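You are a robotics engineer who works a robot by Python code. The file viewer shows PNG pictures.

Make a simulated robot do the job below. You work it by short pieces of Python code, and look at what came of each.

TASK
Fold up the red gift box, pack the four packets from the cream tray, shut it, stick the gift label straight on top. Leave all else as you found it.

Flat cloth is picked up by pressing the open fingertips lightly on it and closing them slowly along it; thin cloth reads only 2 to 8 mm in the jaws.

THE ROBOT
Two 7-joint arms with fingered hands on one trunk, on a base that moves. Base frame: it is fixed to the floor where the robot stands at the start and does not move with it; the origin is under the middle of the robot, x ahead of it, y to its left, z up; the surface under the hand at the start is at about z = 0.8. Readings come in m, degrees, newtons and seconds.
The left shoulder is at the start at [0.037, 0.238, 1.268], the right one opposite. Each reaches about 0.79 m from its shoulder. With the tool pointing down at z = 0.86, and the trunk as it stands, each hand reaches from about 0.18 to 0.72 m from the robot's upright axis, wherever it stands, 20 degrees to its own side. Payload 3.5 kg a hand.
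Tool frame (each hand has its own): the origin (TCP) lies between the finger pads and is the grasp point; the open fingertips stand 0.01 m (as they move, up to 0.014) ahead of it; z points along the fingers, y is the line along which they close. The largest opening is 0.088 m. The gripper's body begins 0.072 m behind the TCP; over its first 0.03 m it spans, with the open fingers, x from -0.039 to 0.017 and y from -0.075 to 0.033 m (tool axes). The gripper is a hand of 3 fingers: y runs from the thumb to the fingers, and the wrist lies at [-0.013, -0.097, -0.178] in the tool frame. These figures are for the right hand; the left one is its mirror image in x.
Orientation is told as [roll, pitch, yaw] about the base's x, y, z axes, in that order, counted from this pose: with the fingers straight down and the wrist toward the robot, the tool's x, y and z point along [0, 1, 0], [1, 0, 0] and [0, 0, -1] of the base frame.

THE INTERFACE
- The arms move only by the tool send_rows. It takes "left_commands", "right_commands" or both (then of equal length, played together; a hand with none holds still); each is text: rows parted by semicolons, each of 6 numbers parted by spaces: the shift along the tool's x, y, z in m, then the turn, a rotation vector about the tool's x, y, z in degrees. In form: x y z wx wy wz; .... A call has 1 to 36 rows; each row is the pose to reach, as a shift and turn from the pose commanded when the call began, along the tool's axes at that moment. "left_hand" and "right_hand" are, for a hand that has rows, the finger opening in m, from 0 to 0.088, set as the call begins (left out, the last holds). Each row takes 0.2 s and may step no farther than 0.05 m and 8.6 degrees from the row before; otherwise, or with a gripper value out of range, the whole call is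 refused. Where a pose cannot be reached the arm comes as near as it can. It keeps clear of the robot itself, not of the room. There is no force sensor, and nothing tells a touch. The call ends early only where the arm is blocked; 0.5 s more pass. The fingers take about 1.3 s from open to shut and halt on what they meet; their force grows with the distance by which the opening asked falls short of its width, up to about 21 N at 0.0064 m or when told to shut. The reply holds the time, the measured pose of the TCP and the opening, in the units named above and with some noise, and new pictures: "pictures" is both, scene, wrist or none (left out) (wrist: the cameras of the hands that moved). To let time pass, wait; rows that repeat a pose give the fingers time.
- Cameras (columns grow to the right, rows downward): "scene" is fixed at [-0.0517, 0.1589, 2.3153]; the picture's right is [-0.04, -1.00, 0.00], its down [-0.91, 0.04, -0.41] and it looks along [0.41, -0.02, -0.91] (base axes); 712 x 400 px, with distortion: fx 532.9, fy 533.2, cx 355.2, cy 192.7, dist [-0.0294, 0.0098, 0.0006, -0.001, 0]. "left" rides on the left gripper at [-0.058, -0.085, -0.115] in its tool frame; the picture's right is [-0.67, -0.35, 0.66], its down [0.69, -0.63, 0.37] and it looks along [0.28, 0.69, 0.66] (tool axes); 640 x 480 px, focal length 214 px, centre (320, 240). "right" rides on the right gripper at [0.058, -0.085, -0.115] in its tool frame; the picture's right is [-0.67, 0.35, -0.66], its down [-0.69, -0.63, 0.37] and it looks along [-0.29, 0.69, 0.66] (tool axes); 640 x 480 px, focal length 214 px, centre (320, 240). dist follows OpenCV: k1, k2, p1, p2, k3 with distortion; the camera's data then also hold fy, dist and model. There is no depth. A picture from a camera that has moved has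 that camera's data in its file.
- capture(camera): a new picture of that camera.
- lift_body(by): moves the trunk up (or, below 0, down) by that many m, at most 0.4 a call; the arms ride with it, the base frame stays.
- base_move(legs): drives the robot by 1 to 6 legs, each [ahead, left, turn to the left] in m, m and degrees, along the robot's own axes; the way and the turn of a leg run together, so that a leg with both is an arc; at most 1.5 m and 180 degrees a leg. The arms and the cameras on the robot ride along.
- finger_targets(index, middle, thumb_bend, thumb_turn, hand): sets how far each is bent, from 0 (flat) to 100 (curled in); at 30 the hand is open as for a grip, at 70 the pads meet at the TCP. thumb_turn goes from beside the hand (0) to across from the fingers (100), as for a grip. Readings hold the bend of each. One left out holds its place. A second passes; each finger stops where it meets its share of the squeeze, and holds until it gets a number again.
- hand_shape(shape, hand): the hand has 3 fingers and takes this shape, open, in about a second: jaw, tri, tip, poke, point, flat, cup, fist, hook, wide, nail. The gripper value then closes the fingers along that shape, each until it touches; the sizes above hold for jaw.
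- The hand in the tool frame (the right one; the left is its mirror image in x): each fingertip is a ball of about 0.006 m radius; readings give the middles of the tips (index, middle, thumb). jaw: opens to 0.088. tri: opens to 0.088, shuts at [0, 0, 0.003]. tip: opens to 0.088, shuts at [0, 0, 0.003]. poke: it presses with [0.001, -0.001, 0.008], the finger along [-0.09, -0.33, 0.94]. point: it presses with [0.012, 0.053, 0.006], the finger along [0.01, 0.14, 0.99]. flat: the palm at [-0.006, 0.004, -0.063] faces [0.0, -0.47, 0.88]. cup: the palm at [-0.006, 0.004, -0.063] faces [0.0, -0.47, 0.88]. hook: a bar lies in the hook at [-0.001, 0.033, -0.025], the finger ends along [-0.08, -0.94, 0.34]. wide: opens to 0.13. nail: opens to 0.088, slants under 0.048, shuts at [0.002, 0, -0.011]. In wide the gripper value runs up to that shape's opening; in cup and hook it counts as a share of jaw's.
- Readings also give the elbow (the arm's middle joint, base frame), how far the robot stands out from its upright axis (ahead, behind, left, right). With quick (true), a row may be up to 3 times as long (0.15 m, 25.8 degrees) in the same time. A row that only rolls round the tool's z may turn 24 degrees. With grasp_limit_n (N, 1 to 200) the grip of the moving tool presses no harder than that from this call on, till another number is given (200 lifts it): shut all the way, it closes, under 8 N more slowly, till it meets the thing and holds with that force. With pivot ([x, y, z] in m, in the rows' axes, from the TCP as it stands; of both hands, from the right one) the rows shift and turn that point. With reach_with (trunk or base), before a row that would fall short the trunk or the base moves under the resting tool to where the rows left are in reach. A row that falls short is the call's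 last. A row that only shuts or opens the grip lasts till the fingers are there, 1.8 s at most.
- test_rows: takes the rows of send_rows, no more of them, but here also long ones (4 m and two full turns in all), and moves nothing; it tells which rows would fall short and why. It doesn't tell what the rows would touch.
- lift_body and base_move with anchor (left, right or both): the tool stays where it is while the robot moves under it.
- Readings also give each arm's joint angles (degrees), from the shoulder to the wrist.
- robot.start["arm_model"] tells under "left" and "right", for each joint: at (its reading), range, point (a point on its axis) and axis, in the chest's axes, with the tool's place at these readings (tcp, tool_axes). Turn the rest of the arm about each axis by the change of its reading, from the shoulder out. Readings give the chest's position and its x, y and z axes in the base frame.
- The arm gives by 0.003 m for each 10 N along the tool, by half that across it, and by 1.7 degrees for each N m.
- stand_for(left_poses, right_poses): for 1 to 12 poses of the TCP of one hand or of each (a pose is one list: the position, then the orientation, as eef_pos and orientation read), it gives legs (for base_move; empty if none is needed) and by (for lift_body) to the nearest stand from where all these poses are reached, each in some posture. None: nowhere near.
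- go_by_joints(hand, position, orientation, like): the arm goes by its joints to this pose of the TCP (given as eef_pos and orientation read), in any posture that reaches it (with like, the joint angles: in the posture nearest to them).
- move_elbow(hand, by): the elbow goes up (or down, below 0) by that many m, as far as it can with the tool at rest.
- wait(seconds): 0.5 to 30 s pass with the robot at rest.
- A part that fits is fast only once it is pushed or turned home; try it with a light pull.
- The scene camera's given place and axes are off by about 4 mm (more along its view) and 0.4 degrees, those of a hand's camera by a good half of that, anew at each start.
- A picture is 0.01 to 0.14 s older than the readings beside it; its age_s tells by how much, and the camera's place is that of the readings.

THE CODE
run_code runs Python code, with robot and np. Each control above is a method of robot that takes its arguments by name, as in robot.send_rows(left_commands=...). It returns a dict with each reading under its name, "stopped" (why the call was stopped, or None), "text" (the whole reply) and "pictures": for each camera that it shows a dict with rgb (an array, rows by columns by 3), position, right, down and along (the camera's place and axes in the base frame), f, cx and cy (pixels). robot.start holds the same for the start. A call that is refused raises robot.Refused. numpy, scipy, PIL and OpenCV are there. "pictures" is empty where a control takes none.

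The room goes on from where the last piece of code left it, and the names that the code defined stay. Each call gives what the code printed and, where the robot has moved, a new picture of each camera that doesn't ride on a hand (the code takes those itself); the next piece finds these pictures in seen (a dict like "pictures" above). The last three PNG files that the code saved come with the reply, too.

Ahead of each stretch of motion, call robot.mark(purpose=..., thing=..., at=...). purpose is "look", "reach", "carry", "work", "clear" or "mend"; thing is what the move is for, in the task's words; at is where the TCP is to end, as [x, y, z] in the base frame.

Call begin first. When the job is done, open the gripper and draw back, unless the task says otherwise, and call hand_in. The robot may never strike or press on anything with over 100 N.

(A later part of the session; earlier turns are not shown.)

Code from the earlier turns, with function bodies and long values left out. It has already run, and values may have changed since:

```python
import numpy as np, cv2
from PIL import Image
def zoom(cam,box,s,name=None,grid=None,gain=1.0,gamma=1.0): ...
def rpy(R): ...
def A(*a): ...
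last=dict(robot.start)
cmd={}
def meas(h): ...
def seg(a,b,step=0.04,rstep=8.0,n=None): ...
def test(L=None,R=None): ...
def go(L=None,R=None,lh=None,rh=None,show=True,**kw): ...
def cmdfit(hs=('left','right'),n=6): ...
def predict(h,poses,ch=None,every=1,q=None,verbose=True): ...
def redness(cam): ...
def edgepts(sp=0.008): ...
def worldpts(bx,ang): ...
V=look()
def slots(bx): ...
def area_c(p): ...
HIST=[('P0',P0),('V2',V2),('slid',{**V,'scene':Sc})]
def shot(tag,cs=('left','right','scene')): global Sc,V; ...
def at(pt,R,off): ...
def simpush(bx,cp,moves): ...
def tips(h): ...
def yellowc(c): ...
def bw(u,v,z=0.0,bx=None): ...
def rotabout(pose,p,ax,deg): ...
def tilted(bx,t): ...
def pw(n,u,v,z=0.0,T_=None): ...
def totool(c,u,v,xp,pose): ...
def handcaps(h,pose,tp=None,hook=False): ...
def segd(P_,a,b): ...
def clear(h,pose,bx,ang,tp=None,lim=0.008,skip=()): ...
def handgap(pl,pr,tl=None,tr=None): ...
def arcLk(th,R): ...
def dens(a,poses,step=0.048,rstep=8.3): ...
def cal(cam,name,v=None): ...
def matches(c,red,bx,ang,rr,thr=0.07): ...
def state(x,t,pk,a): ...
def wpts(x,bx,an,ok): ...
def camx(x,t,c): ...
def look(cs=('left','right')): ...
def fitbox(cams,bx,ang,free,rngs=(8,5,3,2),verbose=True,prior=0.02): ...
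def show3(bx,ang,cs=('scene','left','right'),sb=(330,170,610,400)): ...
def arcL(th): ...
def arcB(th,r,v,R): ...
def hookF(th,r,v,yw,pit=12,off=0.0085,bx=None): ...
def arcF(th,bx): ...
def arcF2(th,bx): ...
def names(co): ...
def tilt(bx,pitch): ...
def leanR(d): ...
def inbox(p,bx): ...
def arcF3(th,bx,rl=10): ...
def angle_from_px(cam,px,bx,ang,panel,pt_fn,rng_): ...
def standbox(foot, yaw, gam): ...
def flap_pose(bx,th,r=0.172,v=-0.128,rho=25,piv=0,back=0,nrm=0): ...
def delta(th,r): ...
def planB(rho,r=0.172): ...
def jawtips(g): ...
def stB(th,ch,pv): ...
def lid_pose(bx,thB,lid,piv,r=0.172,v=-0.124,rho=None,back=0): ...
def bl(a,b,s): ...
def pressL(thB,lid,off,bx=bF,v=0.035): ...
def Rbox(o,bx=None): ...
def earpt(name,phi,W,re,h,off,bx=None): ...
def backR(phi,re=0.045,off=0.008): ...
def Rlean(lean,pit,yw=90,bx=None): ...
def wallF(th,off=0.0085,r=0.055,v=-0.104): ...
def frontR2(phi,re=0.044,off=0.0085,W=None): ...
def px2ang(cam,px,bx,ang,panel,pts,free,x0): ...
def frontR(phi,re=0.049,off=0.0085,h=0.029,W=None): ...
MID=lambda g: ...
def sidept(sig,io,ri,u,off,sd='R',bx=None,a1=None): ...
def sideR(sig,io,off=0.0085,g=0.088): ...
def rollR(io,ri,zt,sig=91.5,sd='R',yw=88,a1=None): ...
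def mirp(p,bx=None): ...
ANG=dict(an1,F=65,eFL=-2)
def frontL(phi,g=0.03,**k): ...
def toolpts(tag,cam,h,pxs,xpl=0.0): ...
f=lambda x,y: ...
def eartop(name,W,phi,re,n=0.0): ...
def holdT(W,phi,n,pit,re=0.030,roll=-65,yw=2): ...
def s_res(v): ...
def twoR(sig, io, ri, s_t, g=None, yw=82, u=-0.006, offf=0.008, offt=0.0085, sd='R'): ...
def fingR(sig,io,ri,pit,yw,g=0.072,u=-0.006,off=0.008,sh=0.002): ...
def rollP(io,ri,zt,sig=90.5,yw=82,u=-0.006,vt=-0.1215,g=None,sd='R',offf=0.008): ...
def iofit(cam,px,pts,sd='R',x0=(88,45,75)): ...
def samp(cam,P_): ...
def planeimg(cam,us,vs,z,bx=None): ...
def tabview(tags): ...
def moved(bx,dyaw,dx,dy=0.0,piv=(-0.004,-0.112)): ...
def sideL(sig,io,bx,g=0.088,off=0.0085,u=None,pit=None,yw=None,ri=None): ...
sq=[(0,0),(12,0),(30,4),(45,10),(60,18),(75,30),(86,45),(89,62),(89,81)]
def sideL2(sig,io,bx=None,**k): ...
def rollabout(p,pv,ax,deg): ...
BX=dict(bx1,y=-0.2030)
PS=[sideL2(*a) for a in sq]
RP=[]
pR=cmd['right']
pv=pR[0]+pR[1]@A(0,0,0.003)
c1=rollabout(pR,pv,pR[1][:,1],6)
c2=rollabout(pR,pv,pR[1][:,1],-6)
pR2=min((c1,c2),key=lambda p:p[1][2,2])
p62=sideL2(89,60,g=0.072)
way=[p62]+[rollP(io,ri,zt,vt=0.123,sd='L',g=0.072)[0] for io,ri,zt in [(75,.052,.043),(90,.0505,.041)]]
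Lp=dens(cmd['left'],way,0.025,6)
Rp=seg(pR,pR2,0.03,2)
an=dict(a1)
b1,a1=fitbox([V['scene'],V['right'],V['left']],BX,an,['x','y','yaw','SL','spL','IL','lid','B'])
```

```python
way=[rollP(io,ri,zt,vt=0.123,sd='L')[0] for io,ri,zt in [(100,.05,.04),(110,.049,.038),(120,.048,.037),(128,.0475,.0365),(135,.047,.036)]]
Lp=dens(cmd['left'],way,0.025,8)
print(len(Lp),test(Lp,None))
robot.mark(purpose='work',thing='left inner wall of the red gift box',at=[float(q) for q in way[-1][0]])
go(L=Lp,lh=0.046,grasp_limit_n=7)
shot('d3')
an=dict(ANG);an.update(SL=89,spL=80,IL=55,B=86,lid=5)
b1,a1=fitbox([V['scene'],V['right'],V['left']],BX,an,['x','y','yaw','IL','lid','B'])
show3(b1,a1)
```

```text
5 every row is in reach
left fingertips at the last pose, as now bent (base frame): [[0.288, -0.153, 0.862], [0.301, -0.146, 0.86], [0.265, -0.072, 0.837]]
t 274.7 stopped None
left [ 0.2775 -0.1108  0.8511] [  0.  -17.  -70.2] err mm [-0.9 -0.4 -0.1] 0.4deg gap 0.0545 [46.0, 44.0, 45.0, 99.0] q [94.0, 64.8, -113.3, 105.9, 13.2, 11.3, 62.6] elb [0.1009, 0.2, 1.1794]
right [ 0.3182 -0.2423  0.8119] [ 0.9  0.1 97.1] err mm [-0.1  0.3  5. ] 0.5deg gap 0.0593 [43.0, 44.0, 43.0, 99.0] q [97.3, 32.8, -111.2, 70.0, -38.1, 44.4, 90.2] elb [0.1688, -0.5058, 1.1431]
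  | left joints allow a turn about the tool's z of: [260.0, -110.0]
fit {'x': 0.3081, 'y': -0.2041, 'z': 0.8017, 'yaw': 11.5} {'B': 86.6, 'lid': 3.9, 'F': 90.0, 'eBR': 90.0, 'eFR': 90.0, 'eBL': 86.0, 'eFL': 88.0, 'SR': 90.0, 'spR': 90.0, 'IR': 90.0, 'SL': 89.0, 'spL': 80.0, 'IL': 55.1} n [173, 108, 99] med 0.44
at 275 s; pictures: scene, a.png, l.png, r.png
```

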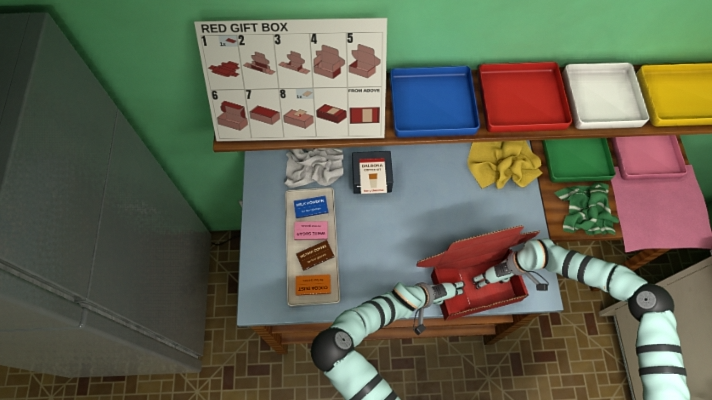

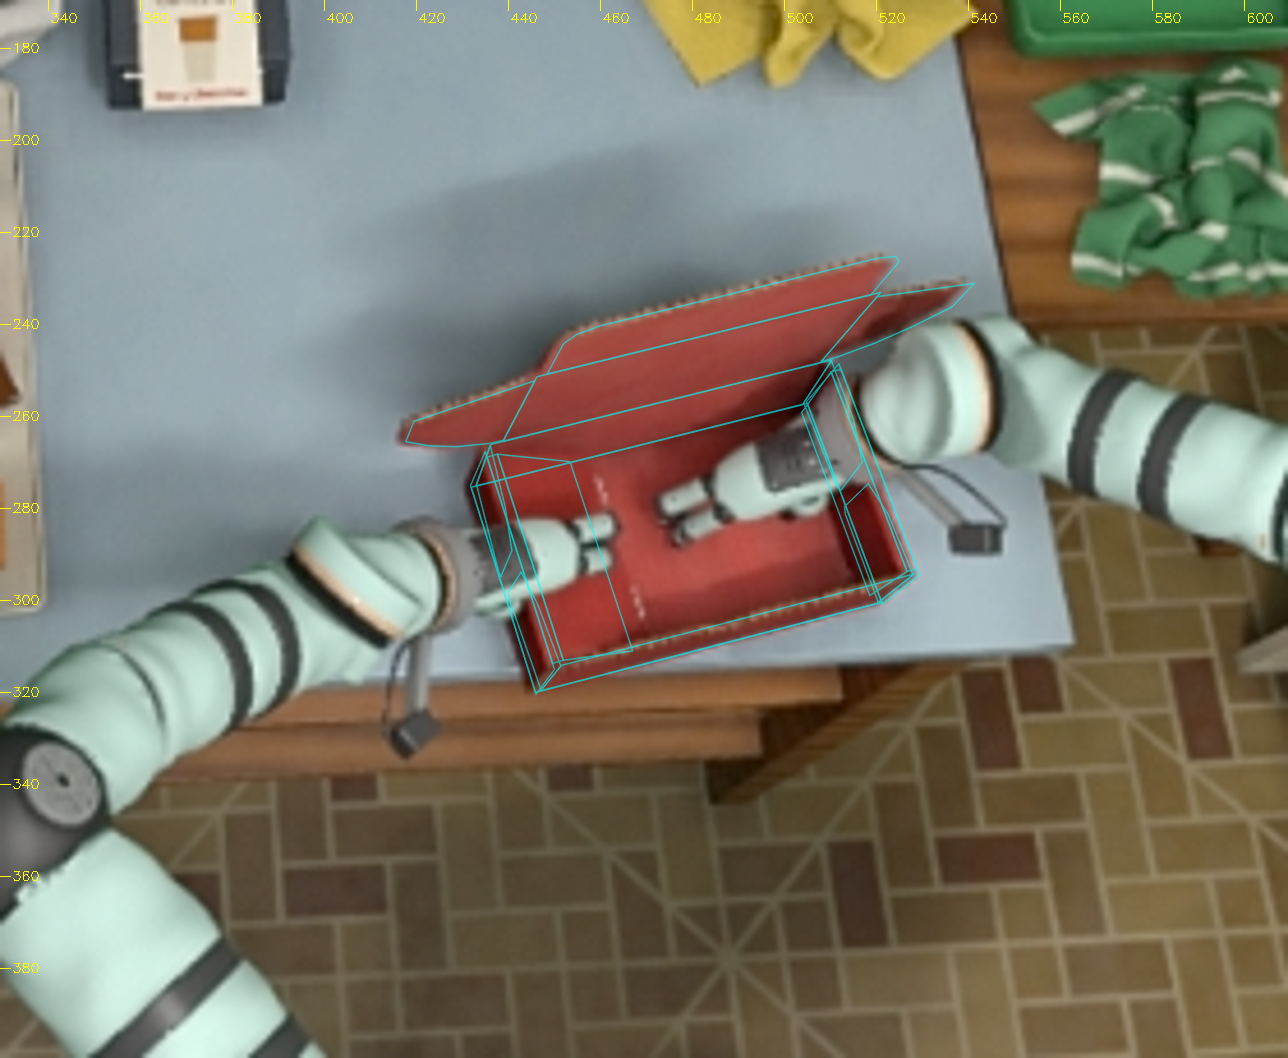

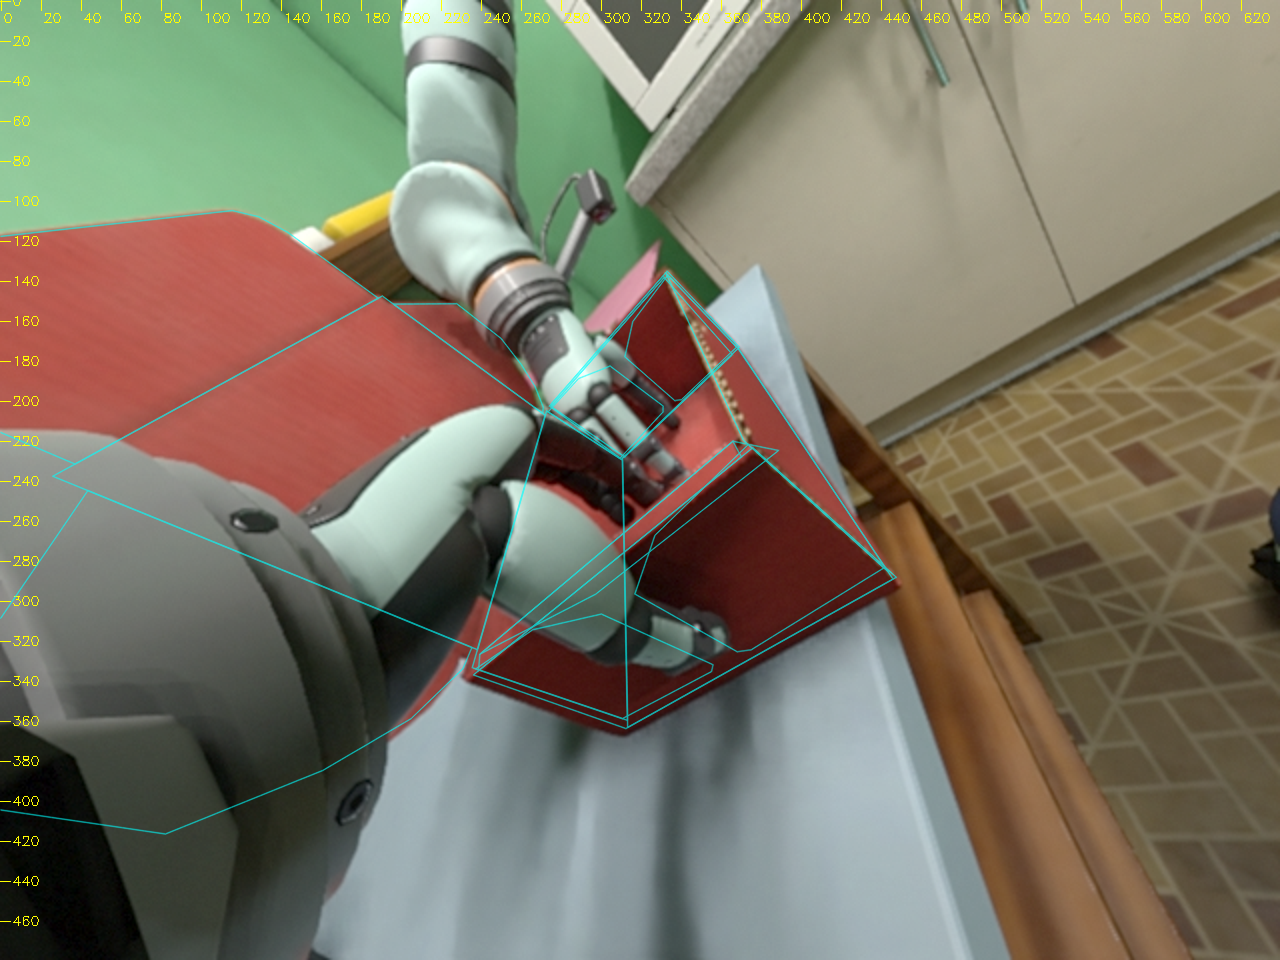

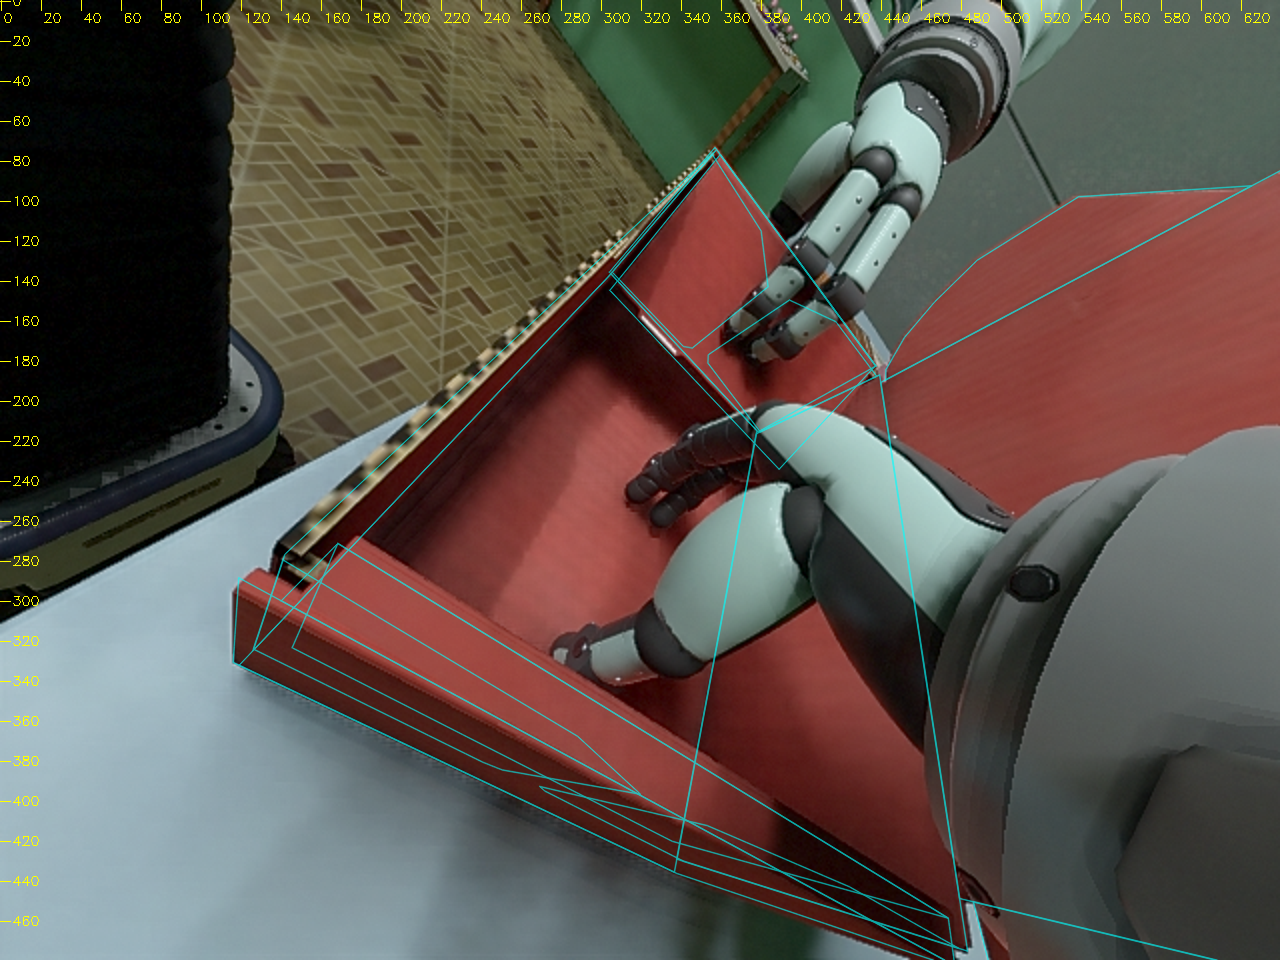

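```python
def clickP(v,z,pit=-12,u=-0.006,yw=84): return (bw(u,v,z),Rbox([0,pit,-yw]))
for v,z,g,io in [(0.0965,0.038,0.046,140),(0.096,0.028,0.044,147),(0.096,0.019,0.044,150),(0.105,0.019,0.028,165),(0.1105,0.019,0.012,180)]:
    p=clickP(v,z,u=-0.008);tp=jawtips(g)*A(-1,1,1)
    an=dict(ANG);an.update(SL=90,spL=90,IL=io-90)
    print(v,z,g,[inbox(p[0]+p[1]@t,BX).round(4) for t in tp],clear('left',p,BX,an,tp))
# how the right hand stood at the click
for e in HIST[-30:]:
    try:
        r=e[2]
        print(e[0],{k:(np.round(v,4).tolist() if not isinstance(v,(str,dict,type(None))) else v) for k,v in r.items() if k in('right_eef_pos','right_orientation','right_gripper_opening')})
    except Exception as ex: print(ex)
print([k for k in last])
```

```text
0.0965 0.038 0.046 [array([-0.0099,  0.0666,  0.0386]), array([0.004 , 0.0681, 0.0386]), array([-0.0108,  0.1236,  0.0266])] middle3/IL:-3 index3/IL:-1 thumb3/SL:2 thumb3/eFL:4 thumb1/SL:7 thumb1/spL:7
0.096 0.028 0.044 [array([-0.01  ,  0.0671,  0.0283]), array([0.0039, 0.0685, 0.0283]), array([-0.0107,  0.1221,  0.0166])] middle3/IL:-2 index3/IL:0 thumb3/SL:1 thumb3/eFL:2 palm/IL:4 palm/spL:4 palm/SL:6 thumb1/SL:6 thumb1/spL:6 middle2/IL:7 thumb1/eFL:8
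0.096 0.019 0.044 [array([-0.01  ,  0.0671,  0.0193]), array([0.0039, 0.0685, 0.0193]), array([-0.0107,  0.1221,  0.0076])] palm/IL:-5 palm/spL:-5 middle3/IL:-3 palm/SL:-3 index3/IL:-1 thumb3/SL:1 thumb3/eFL:2 thumb3/TABLE:3 thumb3/base:4 middle2/IL:5 thumb1/SL:6 thumb1/eFL:7 thumb1/spL:7
0.105 0.019 0.028 [array([-0.0108,  0.084 ,  0.0182]), array([0.0031, 0.0854, 0.0182]), array([-0.0099,  0.1234,  0.0099])] palm/IL:-8 palm/spL:-8 palm/SL:-6 middle3/IL:-2 index3/IL:0 thumb3/SL:2 thumb3/eFL:3 middle2/IL:4 thumb3/TABLE:5 palm/eFL:6 thumb3/base:6 index2/IL:8
0.1105 0.019 0.012 [array([-0.0117,  0.0975,  0.0177]), array([0.0023, 0.099 , 0.0177]), array([-0.0091,  0.1214,  0.0127])] palm/IL:-9 palm/spL:-9 palm/SL:-7 thumb3/SL:0 middle2/IL:1 middle3/IL:1 thumb3/eFL:1 index3/IL:2 middle1/IL:2 middle1/spL:3 palm/eFL:5 index1/IL:7 index1/spL:7 thumb3/IL:7 thumb3/base:7 index2/IL:8 index3/eFL:8 middle2/SL:8 middle3/SL:8 middle3/eFL:8 thumb3/TABLE:8
c11 {'right_eef_pos': [0.3511, -0.2257, 0.8123], 'right_orientation': [-0.4, -1.1, 21.8]}
c12 {'right_eef_pos': [0.3513, -0.2257, 0.812], 'right_orientation': [-0.3, -1.1, 21.7]}
c13 {'right_eef_pos': [0.3686, -0.4068, 0.8883], 'right_orientation': [-0.1, -60.0, 81.0]}
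c14 {'right_eef_pos': [0.3515, -0.2996, 0.8768], 'right_orientation': [-0.3, -43.6, 93.1]}
c15 {'right_eef_pos': [0.3551, -0.3005, 0.8524], 'right_orientation': [0.0, -16.8, 93.0]}
c16 {'right_eef_pos': [0.3551, -0.3005, 0.8524], 'right_orientation': [0.0, -16.8, 93.0]}
c17 {'right_eef_pos': [0.3592, -0.3118, 0.8429], 'right_orientation': [0.0, -2.5, 93.1]}
c18 {'right_eef_pos': [0.3599, -0.3146, 0.839], 'right_orientation': [0.0, 0.2, 93.3]}
c19 {'right_eef_pos': [0.3609, -0.3152, 0.8351], 'right_orientation': [-0.3, 0.0, 93.3]}
c20 {'right_eef_pos': [0.36, -0.3143, 0.8291], 'right_orientation': [-0.4, 0.0, 93.1]}
c21 {'right_eef_pos': [0.3591, -0.3148, 0.8344], 'right_orientation': [-0.1, 0.1, 93.2]}
c22 {'right_eef_pos': [0.3624, -0.3146, 0.8183], 'right_orientation': [-0.2, -12.0, 95.1]}
c23 {'right_eef_pos': [0.3621, -0.317, 0.8167], 'right_orientation': [0.0, -11.2, 95.0]}
c24 {'right_eef_pos': [0.3613, -0.3142, 0.8323], 'right_orientation': [-0.3, -8.0, 95.0]}
c25 {'right_eef_pos': [0.3625, -0.3152, 0.8175], 'right_orientation': [0.0, -12.0, 94.9]}
c26 {'right_eef_pos': [0.3624, -0.3178, 0.8205], 'right_orientation': [0.1, -11.2, 95.0]}
c27 {'right_eef_pos': [0.3619, -0.3169, 0.8214], 'right_orientation': [0.1, -11.4, 95.1]}
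c28 {'right_eef_pos': [0.3617, -0.3172, 0.8169], 'right_orientation': [-0.1, -11.8, 94.9]}
c29 {'right_eef_pos': [0.363, -0.3166, 0.8358], 'right_orientation': [-0.2, -6.1, 95.5]}
c30 {'right_eef_pos': [0.3637, -0.3167, 0.8329], 'right_orientation': [0.0, -6.0, 97.2]}
c31 {'right_eef_pos': [0.3633, -0.3155, 0.833], 'right_orientation': [0.0, -6.0, 97.2]}
c32 {'right_eef_pos': [0.3437, -0.317, 0.8335], 'right_orientation': [0.3, -6.1, 104.0]}
c33 {'right_eef_pos': [0.3183, -0.2426, 0.8126], 'right_orientation': [-0.1, -0.4, 97.2]}
c34 {'right_eef_pos': [0.3186, -0.2422, 0.8137], 'right_orientation': [0.0, -0.1, 97.2]}
c35 {'right_eef_pos': [0.3204, -0.2395, 0.8137], 'right_orientation': [6.6, 0.0, 97.3]}
c36 {'right_eef_pos': [0.3205, -0.2394, 0.8136], 'right_orientation': [6.6, 0.0, 97.3]}
d0 {'right_eef_pos': [0.3205, -0.2394, 0.8136], 'right_orientation': [6.6, 0.0, 97.3]}
d1 {'right_eef_pos': [0.3203, -0.2393, 0.8136], 'right_orientation': [6.6, 0.0, 97.3]}
d2 {'right_eef_pos': [0.3181, -0.242, 0.8119], 'right_orientation': [0.9, 0.1, 97.1]}
d3 {'right_eef_pos': [0.3182, -0.2423, 0.8119], 'right_orientation': [0.9, 0.1, 97.1]}
['stopped', 'text', 'clock', 'left_eef_pos', 'left_orientation', 'left_finger_gap', 'left_shape', 'left_bend', 'left_fingertips', 'left_joint angles', 'left_elbow', 'right_eef_pos', 'right_orientation', 'right_finger_gap', 'right_shape', 'right_bend', 'right_fingertips', 'right_joint angles', 'right_elbow', 'trunk travel left (down, up)', 'robot x, y, heading', 'stands out', 'chest position', 'chest axes', 'pictures', 'arm_model', "left joints allow a turn about the tool's z of", "right joints allow a turn about the tool's z of", 'right hand out of reach, approached as far as the arm can', 'stopped (right hand)']
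at 275 s; pictures: none, as the robot has not moved
```

```python
way=[clickP(0.0968,0.038,pit=-14,u=-0.008,yw=83),clickP(0.0965,0.028,u=-0.007),clickP(0.0975,0.0225,u=-0.006)]
L2=[clickP(0.106,0.022),clickP(0.1120,0.0215),clickP(0.1125,0.0215),clickP(0.1125,0.0215)]
print(test(way+L2,None))
robot.mark(purpose='work',thing='left inner wall of the red gift box',at=[float(q) for q in L2[-1][0]])
go(L=way,lh=0.044,grasp_limit_n=12)
e_=np.linalg.norm(meas('left')[0]-cmd['left'][0])
shot('d4')
if e_<0.004:
    go(L=L2,lh=0.0,grasp_limit_n=200)
    shot('d5')
an=dict(ANG);an.update(SL=90,spL=90,IL=88,B=87,lid=4)
b1,a1=fitbox([V['scene'],V['right'],V['left']],BX,an,['x','y','yaw','lid','B'])
show3(b1,a1)
```

```text
every row is in reach
left fingertips at the last pose, as now bent (base frame): [[0.284, -0.126, 0.826], [0.298, -0.124, 0.827], [0.271, -0.067, 0.814]]
t 275.9 stopped None
left [ 0.2827 -0.1082  0.8239] [ -0.1 -11.9 -72.5] err mm [ 0.3  1.  -0.3] 0.3deg gap 0.0383 [54.0, 51.0, 52.0, 100.0] q [97.0, 59.1, -119.7, 100.7, 11.6, 13.6, 64.1] elb [0.1187, 0.174, 1.1753]
right [ 0.3181 -0.2421  0.8119] [ 0.9  0.1 97.1] err mm [-0.2  0.5  5. ] 0.5deg gap 0.0589 [43.0, 45.0, 42.0, 99.0] q [97.2, 32.9, -111.1, 69.9, -38.1, 44.4, 90.1] elb [0.1688, -0.5058, 1.1431]
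  | left joints allow a turn about the tool's z of: [270.0, -120.0]
t 277.3 stopped None
left [ 0.2801 -0.0945  0.8222] [  0.2 -12.  -72.4] err mm [ 0.8  0.1 -1. ] 0.2deg gap 0.0212 [65.0, 63.0, 62.0, 100.0] q [96.2, 61.3, -119.7, 101.4, 10.8, 14.5, 62.8] elb [0.1097, 0.1883, 1.1791]
right [ 0.3183 -0.2422  0.8119] [ 0.9  0.1 97.1] err mm [-0.   0.4  5. ] 0.5deg gap 0.0596 [43.0, 44.0, 43.0, 99.0] q [97.3, 32.9, -111.2, 70.2, -38.1, 44.3, 90.3] elb [0.1688, -0.5058, 1.1431]
  | left joints allow a turn about the tool's z of: [260.0, -120.0]
fit {'x': 0.3073, 'y': -0.2039, 'z': 0.8017, 'yaw': 11.9} {'B': 84.5, 'lid': 6.6, 'F': 90.0, 'eBR': 90.0, 'eFR': 90.0, 'eBL': 86.0, 'eFL': 88.0, 'SR': 90.0, 'spR': 90.0, 'IR': 90.0, 'SL': 90.0, 'spL': 90.0, 'IL': 88.0} n [179, 75, 87] med 0.42
at 278 s; pictures: scene, a.png, l.png, r.png
```

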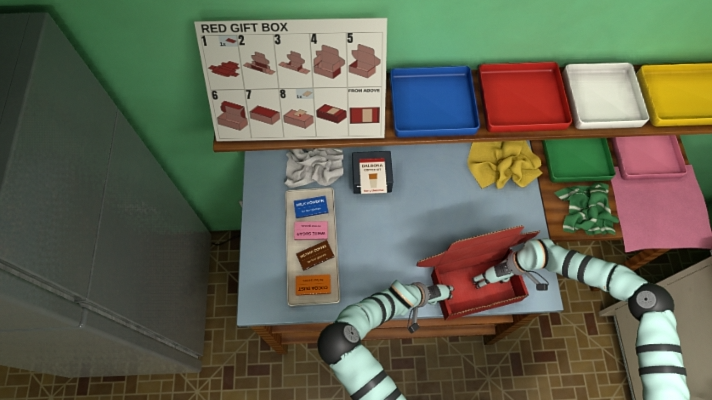

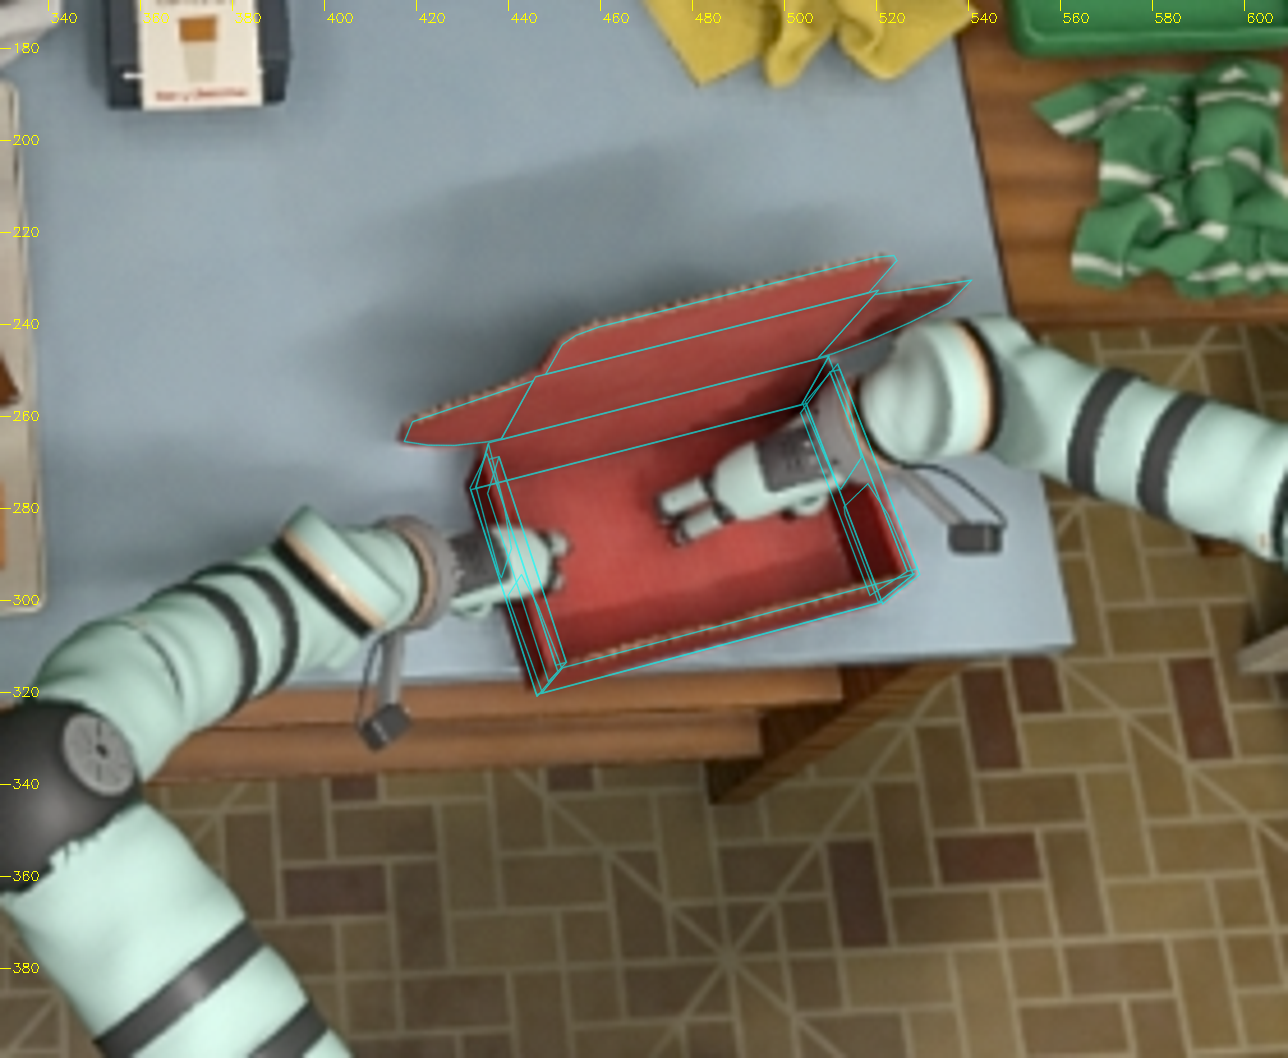

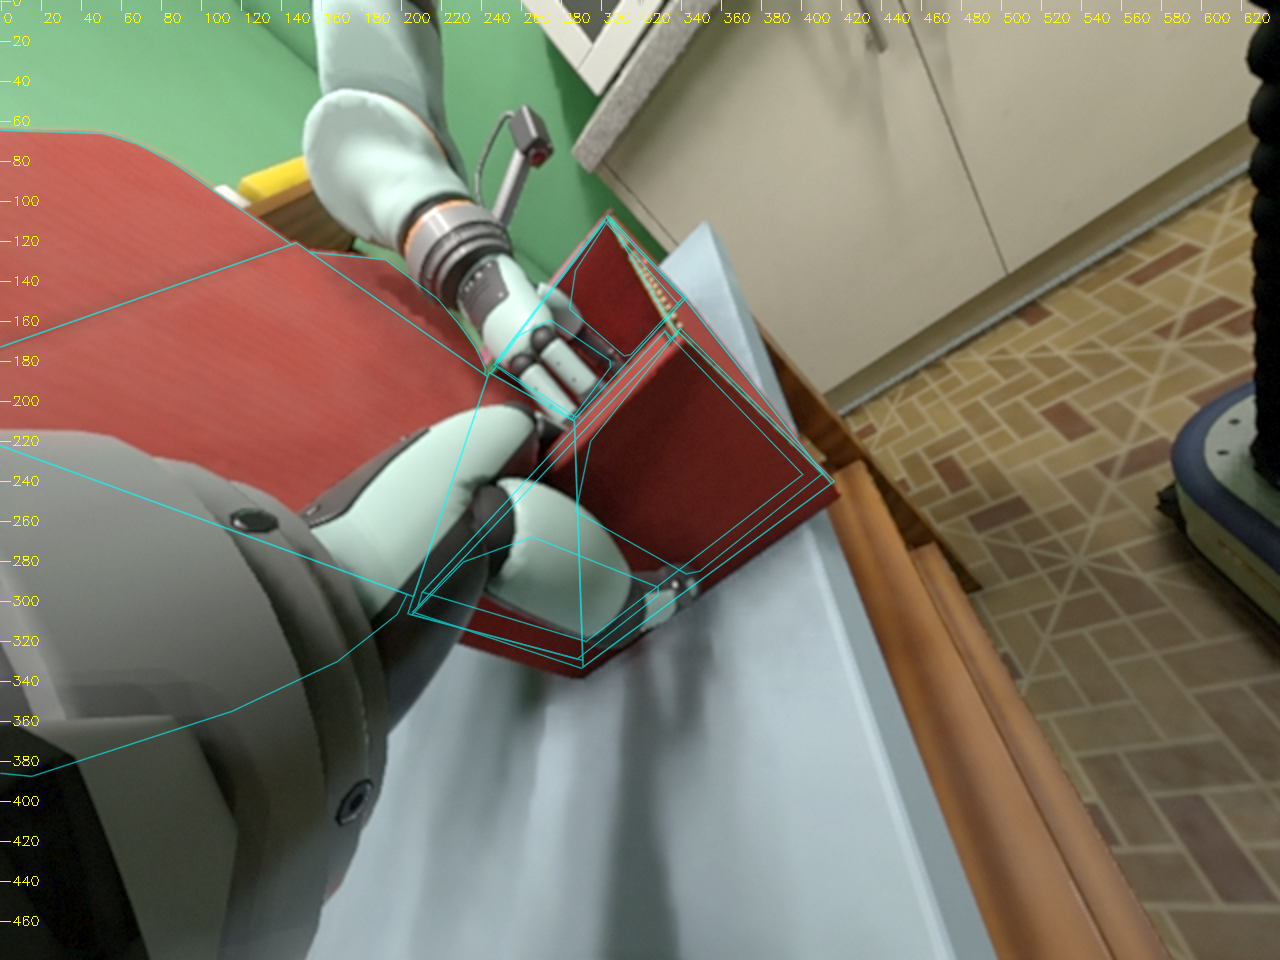

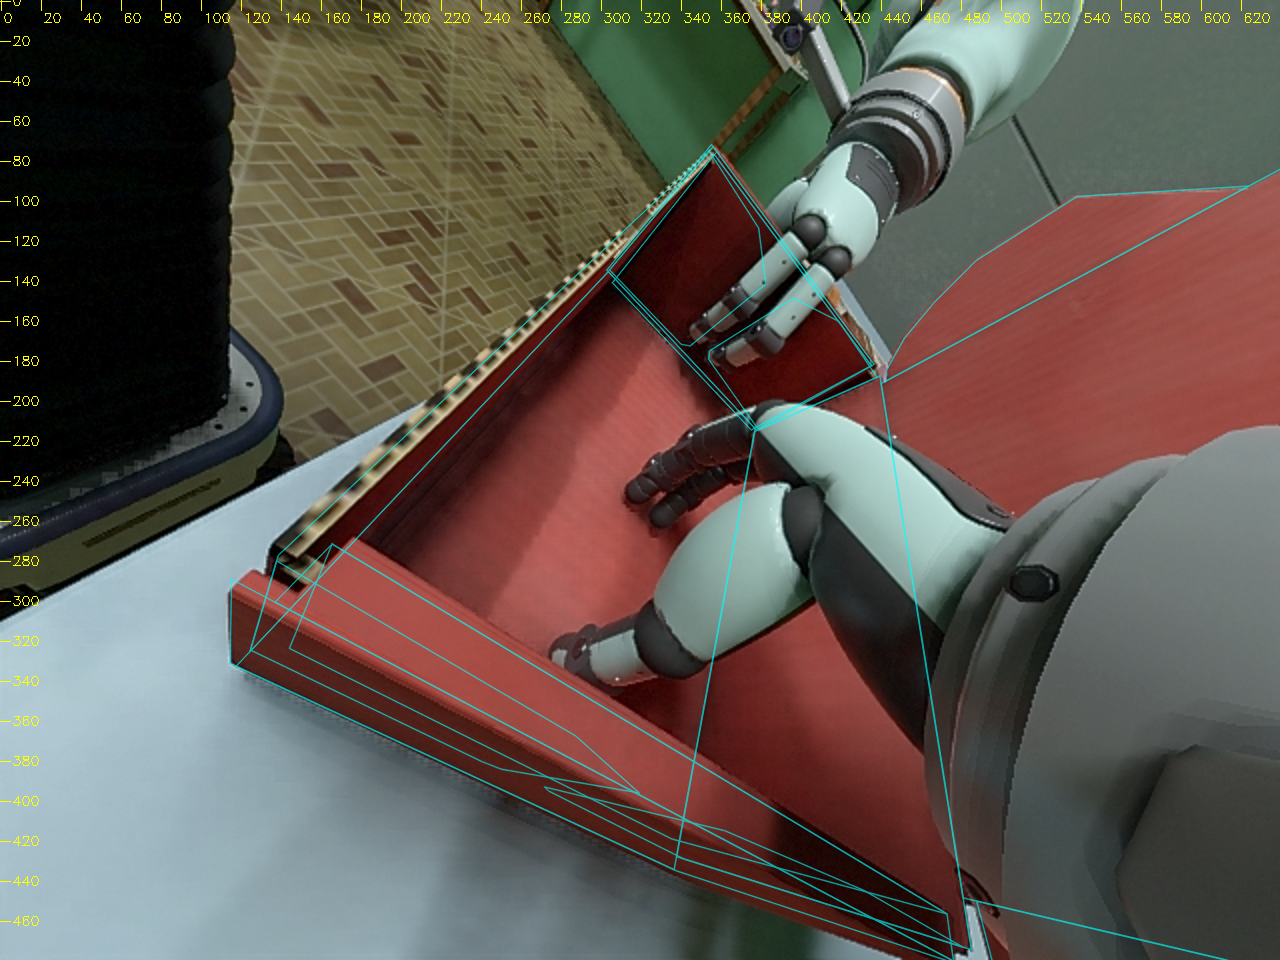

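```python
for e in HIST[-30:]:
    r=e[2];print(e[0],r['right_finger_gap'],r['right_bend'],r['right_eef_pos'][2],'|',r['left_finger_gap'],r['left_bend'])
print([inbox(np.array(t),BX).round(4) for t in last['left_fingertips']])
ee={e[0]:e for e in HIST}
ims=[zoom(ee[t][1]['right'],(290,110,410,230),6,gamma=0.55) for t in('d4','d5')]
Image.fromarray(np.hstack(ims)).save('t.png')
ims=[zoom(ee[t][1]['scene'],(425,255,475,325),12,gamma=0.7) for t in('d4','d5')]
Image.fromarray(np.hstack(ims)).save('t2.png')
```

```text
c13 0.0717 [38.0, 37.0, 37.0, 98.0] 0.8883 | 0.0753 [40.0, 52.0, 34.0, 95.0]
c14 0.0734 [37.0, 37.0, 37.0, 98.0] 0.8768 | 0.0753 [40.0, 52.0, 34.0, 95.0]
c15 0.0563 [43.0, 45.0, 45.0, 99.0] 0.8524 | 0.0753 [40.0, 52.0, 34.0, 95.0]
c16 0.0563 [43.0, 45.0, 45.0, 99.0] 0.8524 | 0.0753 [40.0, 52.0, 34.0, 95.0]
c17 0.0202 [65.0, 62.0, 62.0, 100.0] 0.8429 | 0.0753 [40.0, 51.0, 34.0, 95.0]
c18 0.0166 [68.0, 64.0, 64.0, 100.0] 0.839 | 0.0753 [40.0, 51.0, 34.0, 95.0]
c19 0.0156 [71.0, 69.0, 64.0, 100.0] 0.8351 | 0.0752 [40.0, 51.0, 34.0, 95.0]
c20 0.0152 [71.0, 69.0, 64.0, 100.0] 0.8291 | 0.0751 [40.0, 51.0, 34.0, 95.0]
c21 0.0308 [56.0, 54.0, 57.0, 100.0] 0.8344 | 0.0752 [40.0, 52.0, 34.0, 94.0]
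c22 0.0202 [64.0, 60.0, 65.0, 100.0] 0.8183 | 0.0753 [40.0, 52.0, 34.0, 94.0]
c23 0.0146 [70.0, 66.0, 67.0, 100.0] 0.8167 | 0.0747 [40.0, 51.0, 34.0, 95.0]
c24 0.0267 [59.0, 57.0, 60.0, 100.0] 0.8323 | 0.0754 [40.0, 52.0, 34.0, 94.0]
c25 0.0189 [60.0, 58.0, 65.0, 100.0] 0.8175 | 0.0749 [40.0, 51.0, 34.0, 95.0]
c26 0.0124 [68.0, 65.0, 69.0, 100.0] 0.8205 | 0.0759 [40.0, 52.0, 34.0, 94.0]
c27 0.0115 [66.0, 63.0, 71.0, 100.0] 0.8214 | 0.0759 [40.0, 52.0, 34.0, 94.0]
c28 0.0136 [66.0, 63.0, 68.0, 100.0] 0.8169 | 0.0746 [40.0, 51.0, 34.0, 95.0]
c29 0.0298 [56.0, 55.0, 57.0, 100.0] 0.8358 | 0.0755 [40.0, 52.0, 34.0, 94.0]
c30 0.0056 [70.0, 69.0, 66.0, 100.0] 0.8329 | 0.049 [47.0, 48.0, 48.0, 100.0]
c31 0.0054 [70.0, 69.0, 66.0, 100.0] 0.833 | 0.0835 [31.0, 30.0, 14.0, 97.0]
c32 0.0055 [70.0, 68.0, 66.0, 100.0] 0.8335 | 0.0833 [32.0, 30.0, 10.0, 97.0]
c33 0.0569 [43.0, 44.0, 45.0, 99.0] 0.8126 | 0.0833 [32.0, 30.0, 10.0, 97.0]
c34 0.056 [46.0, 44.0, 44.0, 100.0] 0.8137 | 0.0825 [32.0, 31.0, 10.0, 97.0]
c35 0.0589 [44.0, 46.0, 42.0, 99.0] 0.8137 | 0.0832 [32.0, 30.0, 9.0, 97.0]
c36 0.0592 [44.0, 46.0, 42.0, 99.0] 0.8136 | 0.0845 [31.0, 30.0, 10.0, 97.0]
d0 0.0592 [44.0, 46.0, 42.0, 99.0] 0.8136 | 0.0845 [31.0, 30.0, 10.0, 97.0]
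d1 0.0593 [44.0, 46.0, 42.0, 99.0] 0.8136 | 0.0856 [30.0, 31.0, 10.0, 98.0]
d2 0.0588 [43.0, 45.0, 43.0, 99.0] 0.8119 | 0.0723 [36.0, 38.0, 38.0, 98.0]
d3 0.0593 [43.0, 44.0, 43.0, 99.0] 0.8119 | 0.0545 [46.0, 44.0, 45.0, 99.0]
d4 0.0589 [43.0, 45.0, 42.0, 99.0] 0.8119 | 0.0383 [54.0, 51.0, 52.0, 100.0]
d5 0.0596 [43.0, 44.0, 43.0, 99.0] 0.8119 | 0.0212 [65.0, 63.0, 62.0, 100.0]
[array([-0.2623,  0.2756, -0.7998]), array([-0.2471,  0.2742, -0.7999]), array([-0.2635,  0.251 , -0.8   ])]
at 278 s; pictures: t.png, t2.png
```

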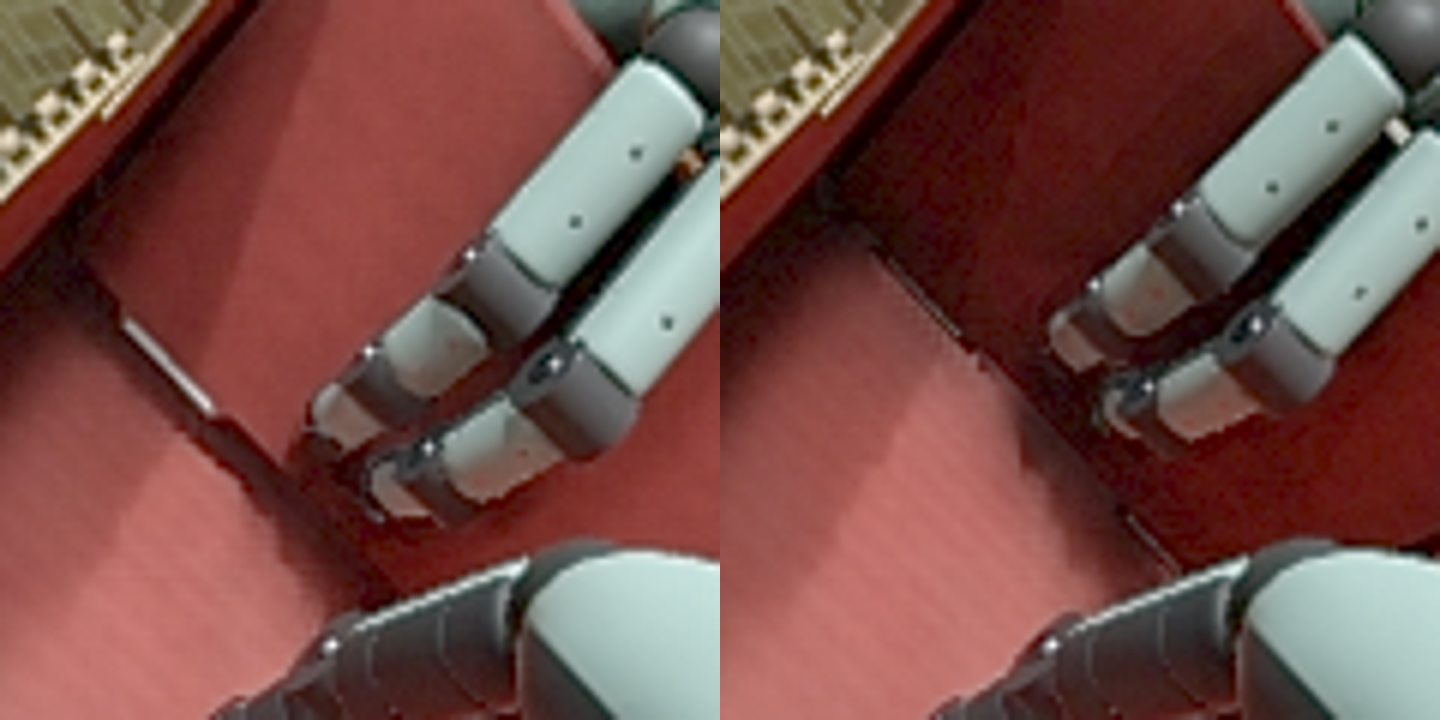

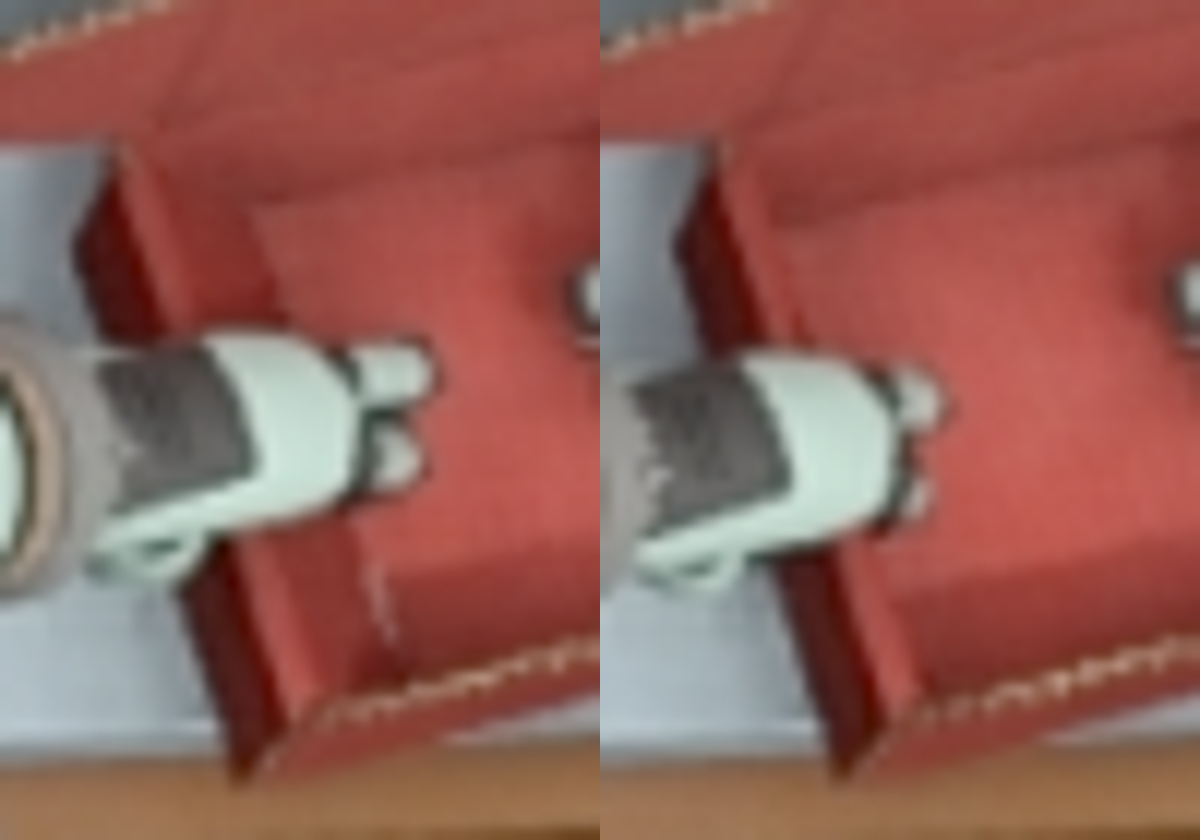

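```python
L2=[clickP(0.1135,0.0240,pit=-13),clickP(0.1145,0.0255,pit=-14),clickP(0.1145,0.0255,pit=-14)]
robot.mark(purpose='work',thing='left inner wall of the red gift box',at=[float(q) for q in L2[-1][0]])
go(L=L2)
shot('d6')
def tabz(tags):
    ee={e[0]:e for e in HIST}
    ims=[zoom(ee[t][1]['right'],(290,110,410,230),5,gamma=0.55) for t in tags]
    Image.fromarray(np.hstack(ims)).save('t.png')
    ims=[zoom(ee[t][1]['left'],(180,130,440,360),2.4,gamma=0.6) for t in tags]
    Image.fromarray(np.hstack(ims)).save('t2.png')
tabz(['d5','d6'])
```

```text
t 278.6 stopped None
left [ 0.2791 -0.0938  0.8245] [  0.2 -13.8 -72.3] err mm [ 0.2 -1.2 -2.7] 0.3deg gap 0.0091 [70.0, 68.0, 66.0, 100.0] q [94.2, 62.8, -117.5, 101.8, 10.6, 15.3, 61.1] elb [0.1049, 0.1919, 1.1742]
right [ 0.3186 -0.2423  0.8123] [ 0.9  0.  97. ] err mm [0.3 0.3 5.4] 0.6deg gap 0.0595 [43.0, 45.0, 42.0, 99.0] q [97.2, 33.1, -110.9, 70.2, -38.0, 44.3, 90.0] elb [0.1714, -0.5071, 1.1468]
  | left joints allow a turn about the tool's z of: [260.0, -120.0]
at 279 s; pictures: scene, t.png, t2.png
```

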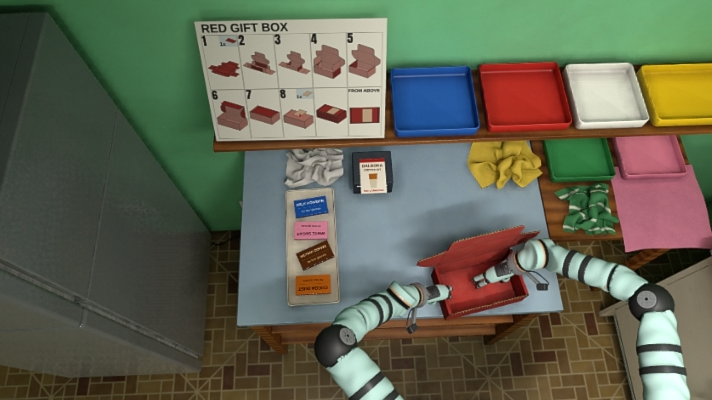

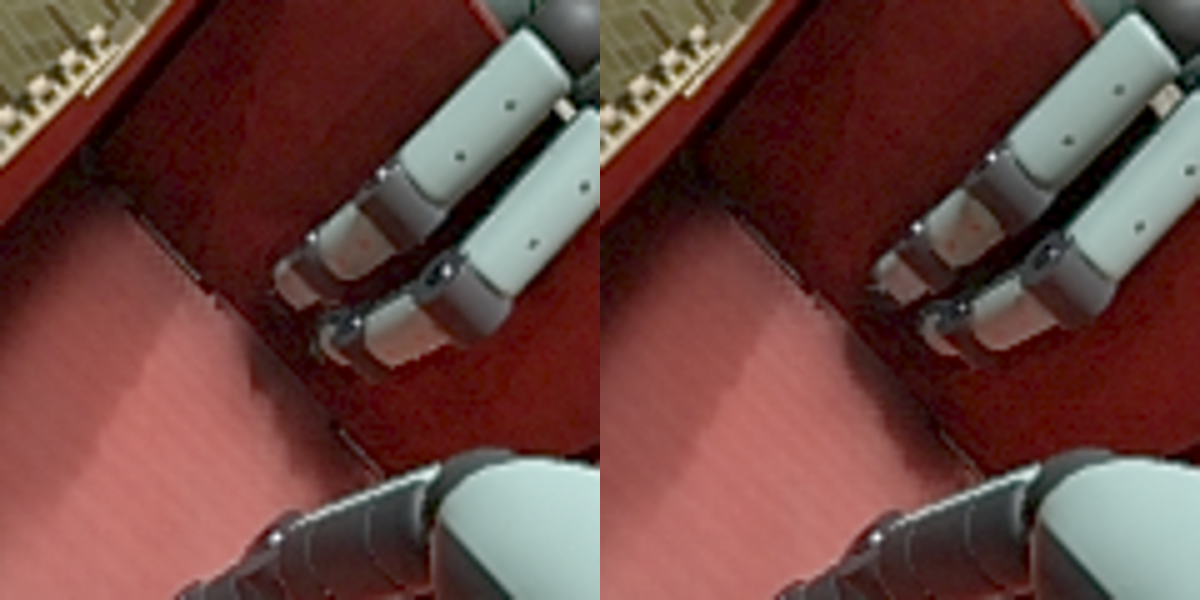

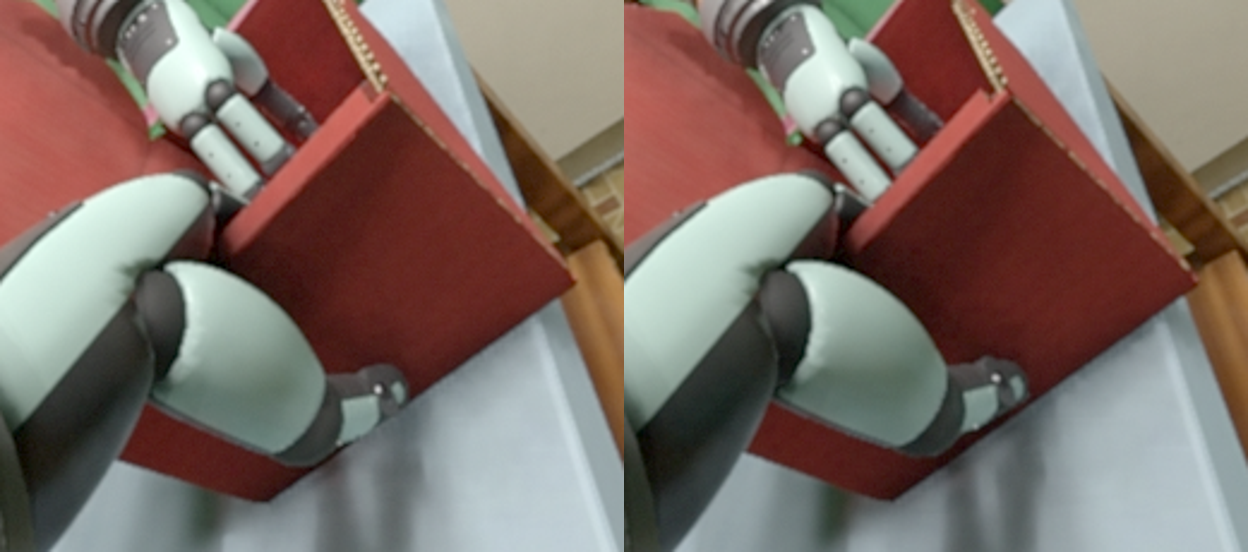

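```python
L2=[clickP(0.1135,0.0215,pit=-13),clickP(0.113,0.019),clickP(0.113,0.013),clickP(0.113,0.006),clickP(0.113,0.000),clickP(0.113,-0.002),clickP(0.113,-0.002)]
robot.mark(purpose='work',thing='tabs of the left inner wall',at=[float(q) for q in clickP(0.113,0.015)[0]])
go(L=L2,lh=0.0,grasp_limit_n=9)
shot('d7')
tabz(['d6','d7'])
```

```text
t 280.2 stopped None
left [ 0.2785 -0.0948  0.8159] [  0.  -12.3 -72.2] err mm [-0.7 -0.7 16.2] 0.3deg gap 0.0102 [70.0, 68.0, 65.0, 100.0] q [94.2, 60.4, -118.6, 99.7, 10.7, 15.0, 62.0] elb [0.1118, 0.1873, 1.1699]
right [ 0.3185 -0.2429  0.8129] [ 0.7  0.1 96.8] err mm [ 0.2 -0.3  6. ] 0.6deg gap 0.0594 [43.0, 44.0, 42.0, 100.0] q [96.8, 32.5, -111.0, 69.1, -38.1, 44.7, 89.7] elb [0.1705, -0.5031, 1.1417]
  | left joints allow a turn about the tool's z of: [260.0, -120.0]
at 280 s; pictures: scene, t.png, t2.png
```

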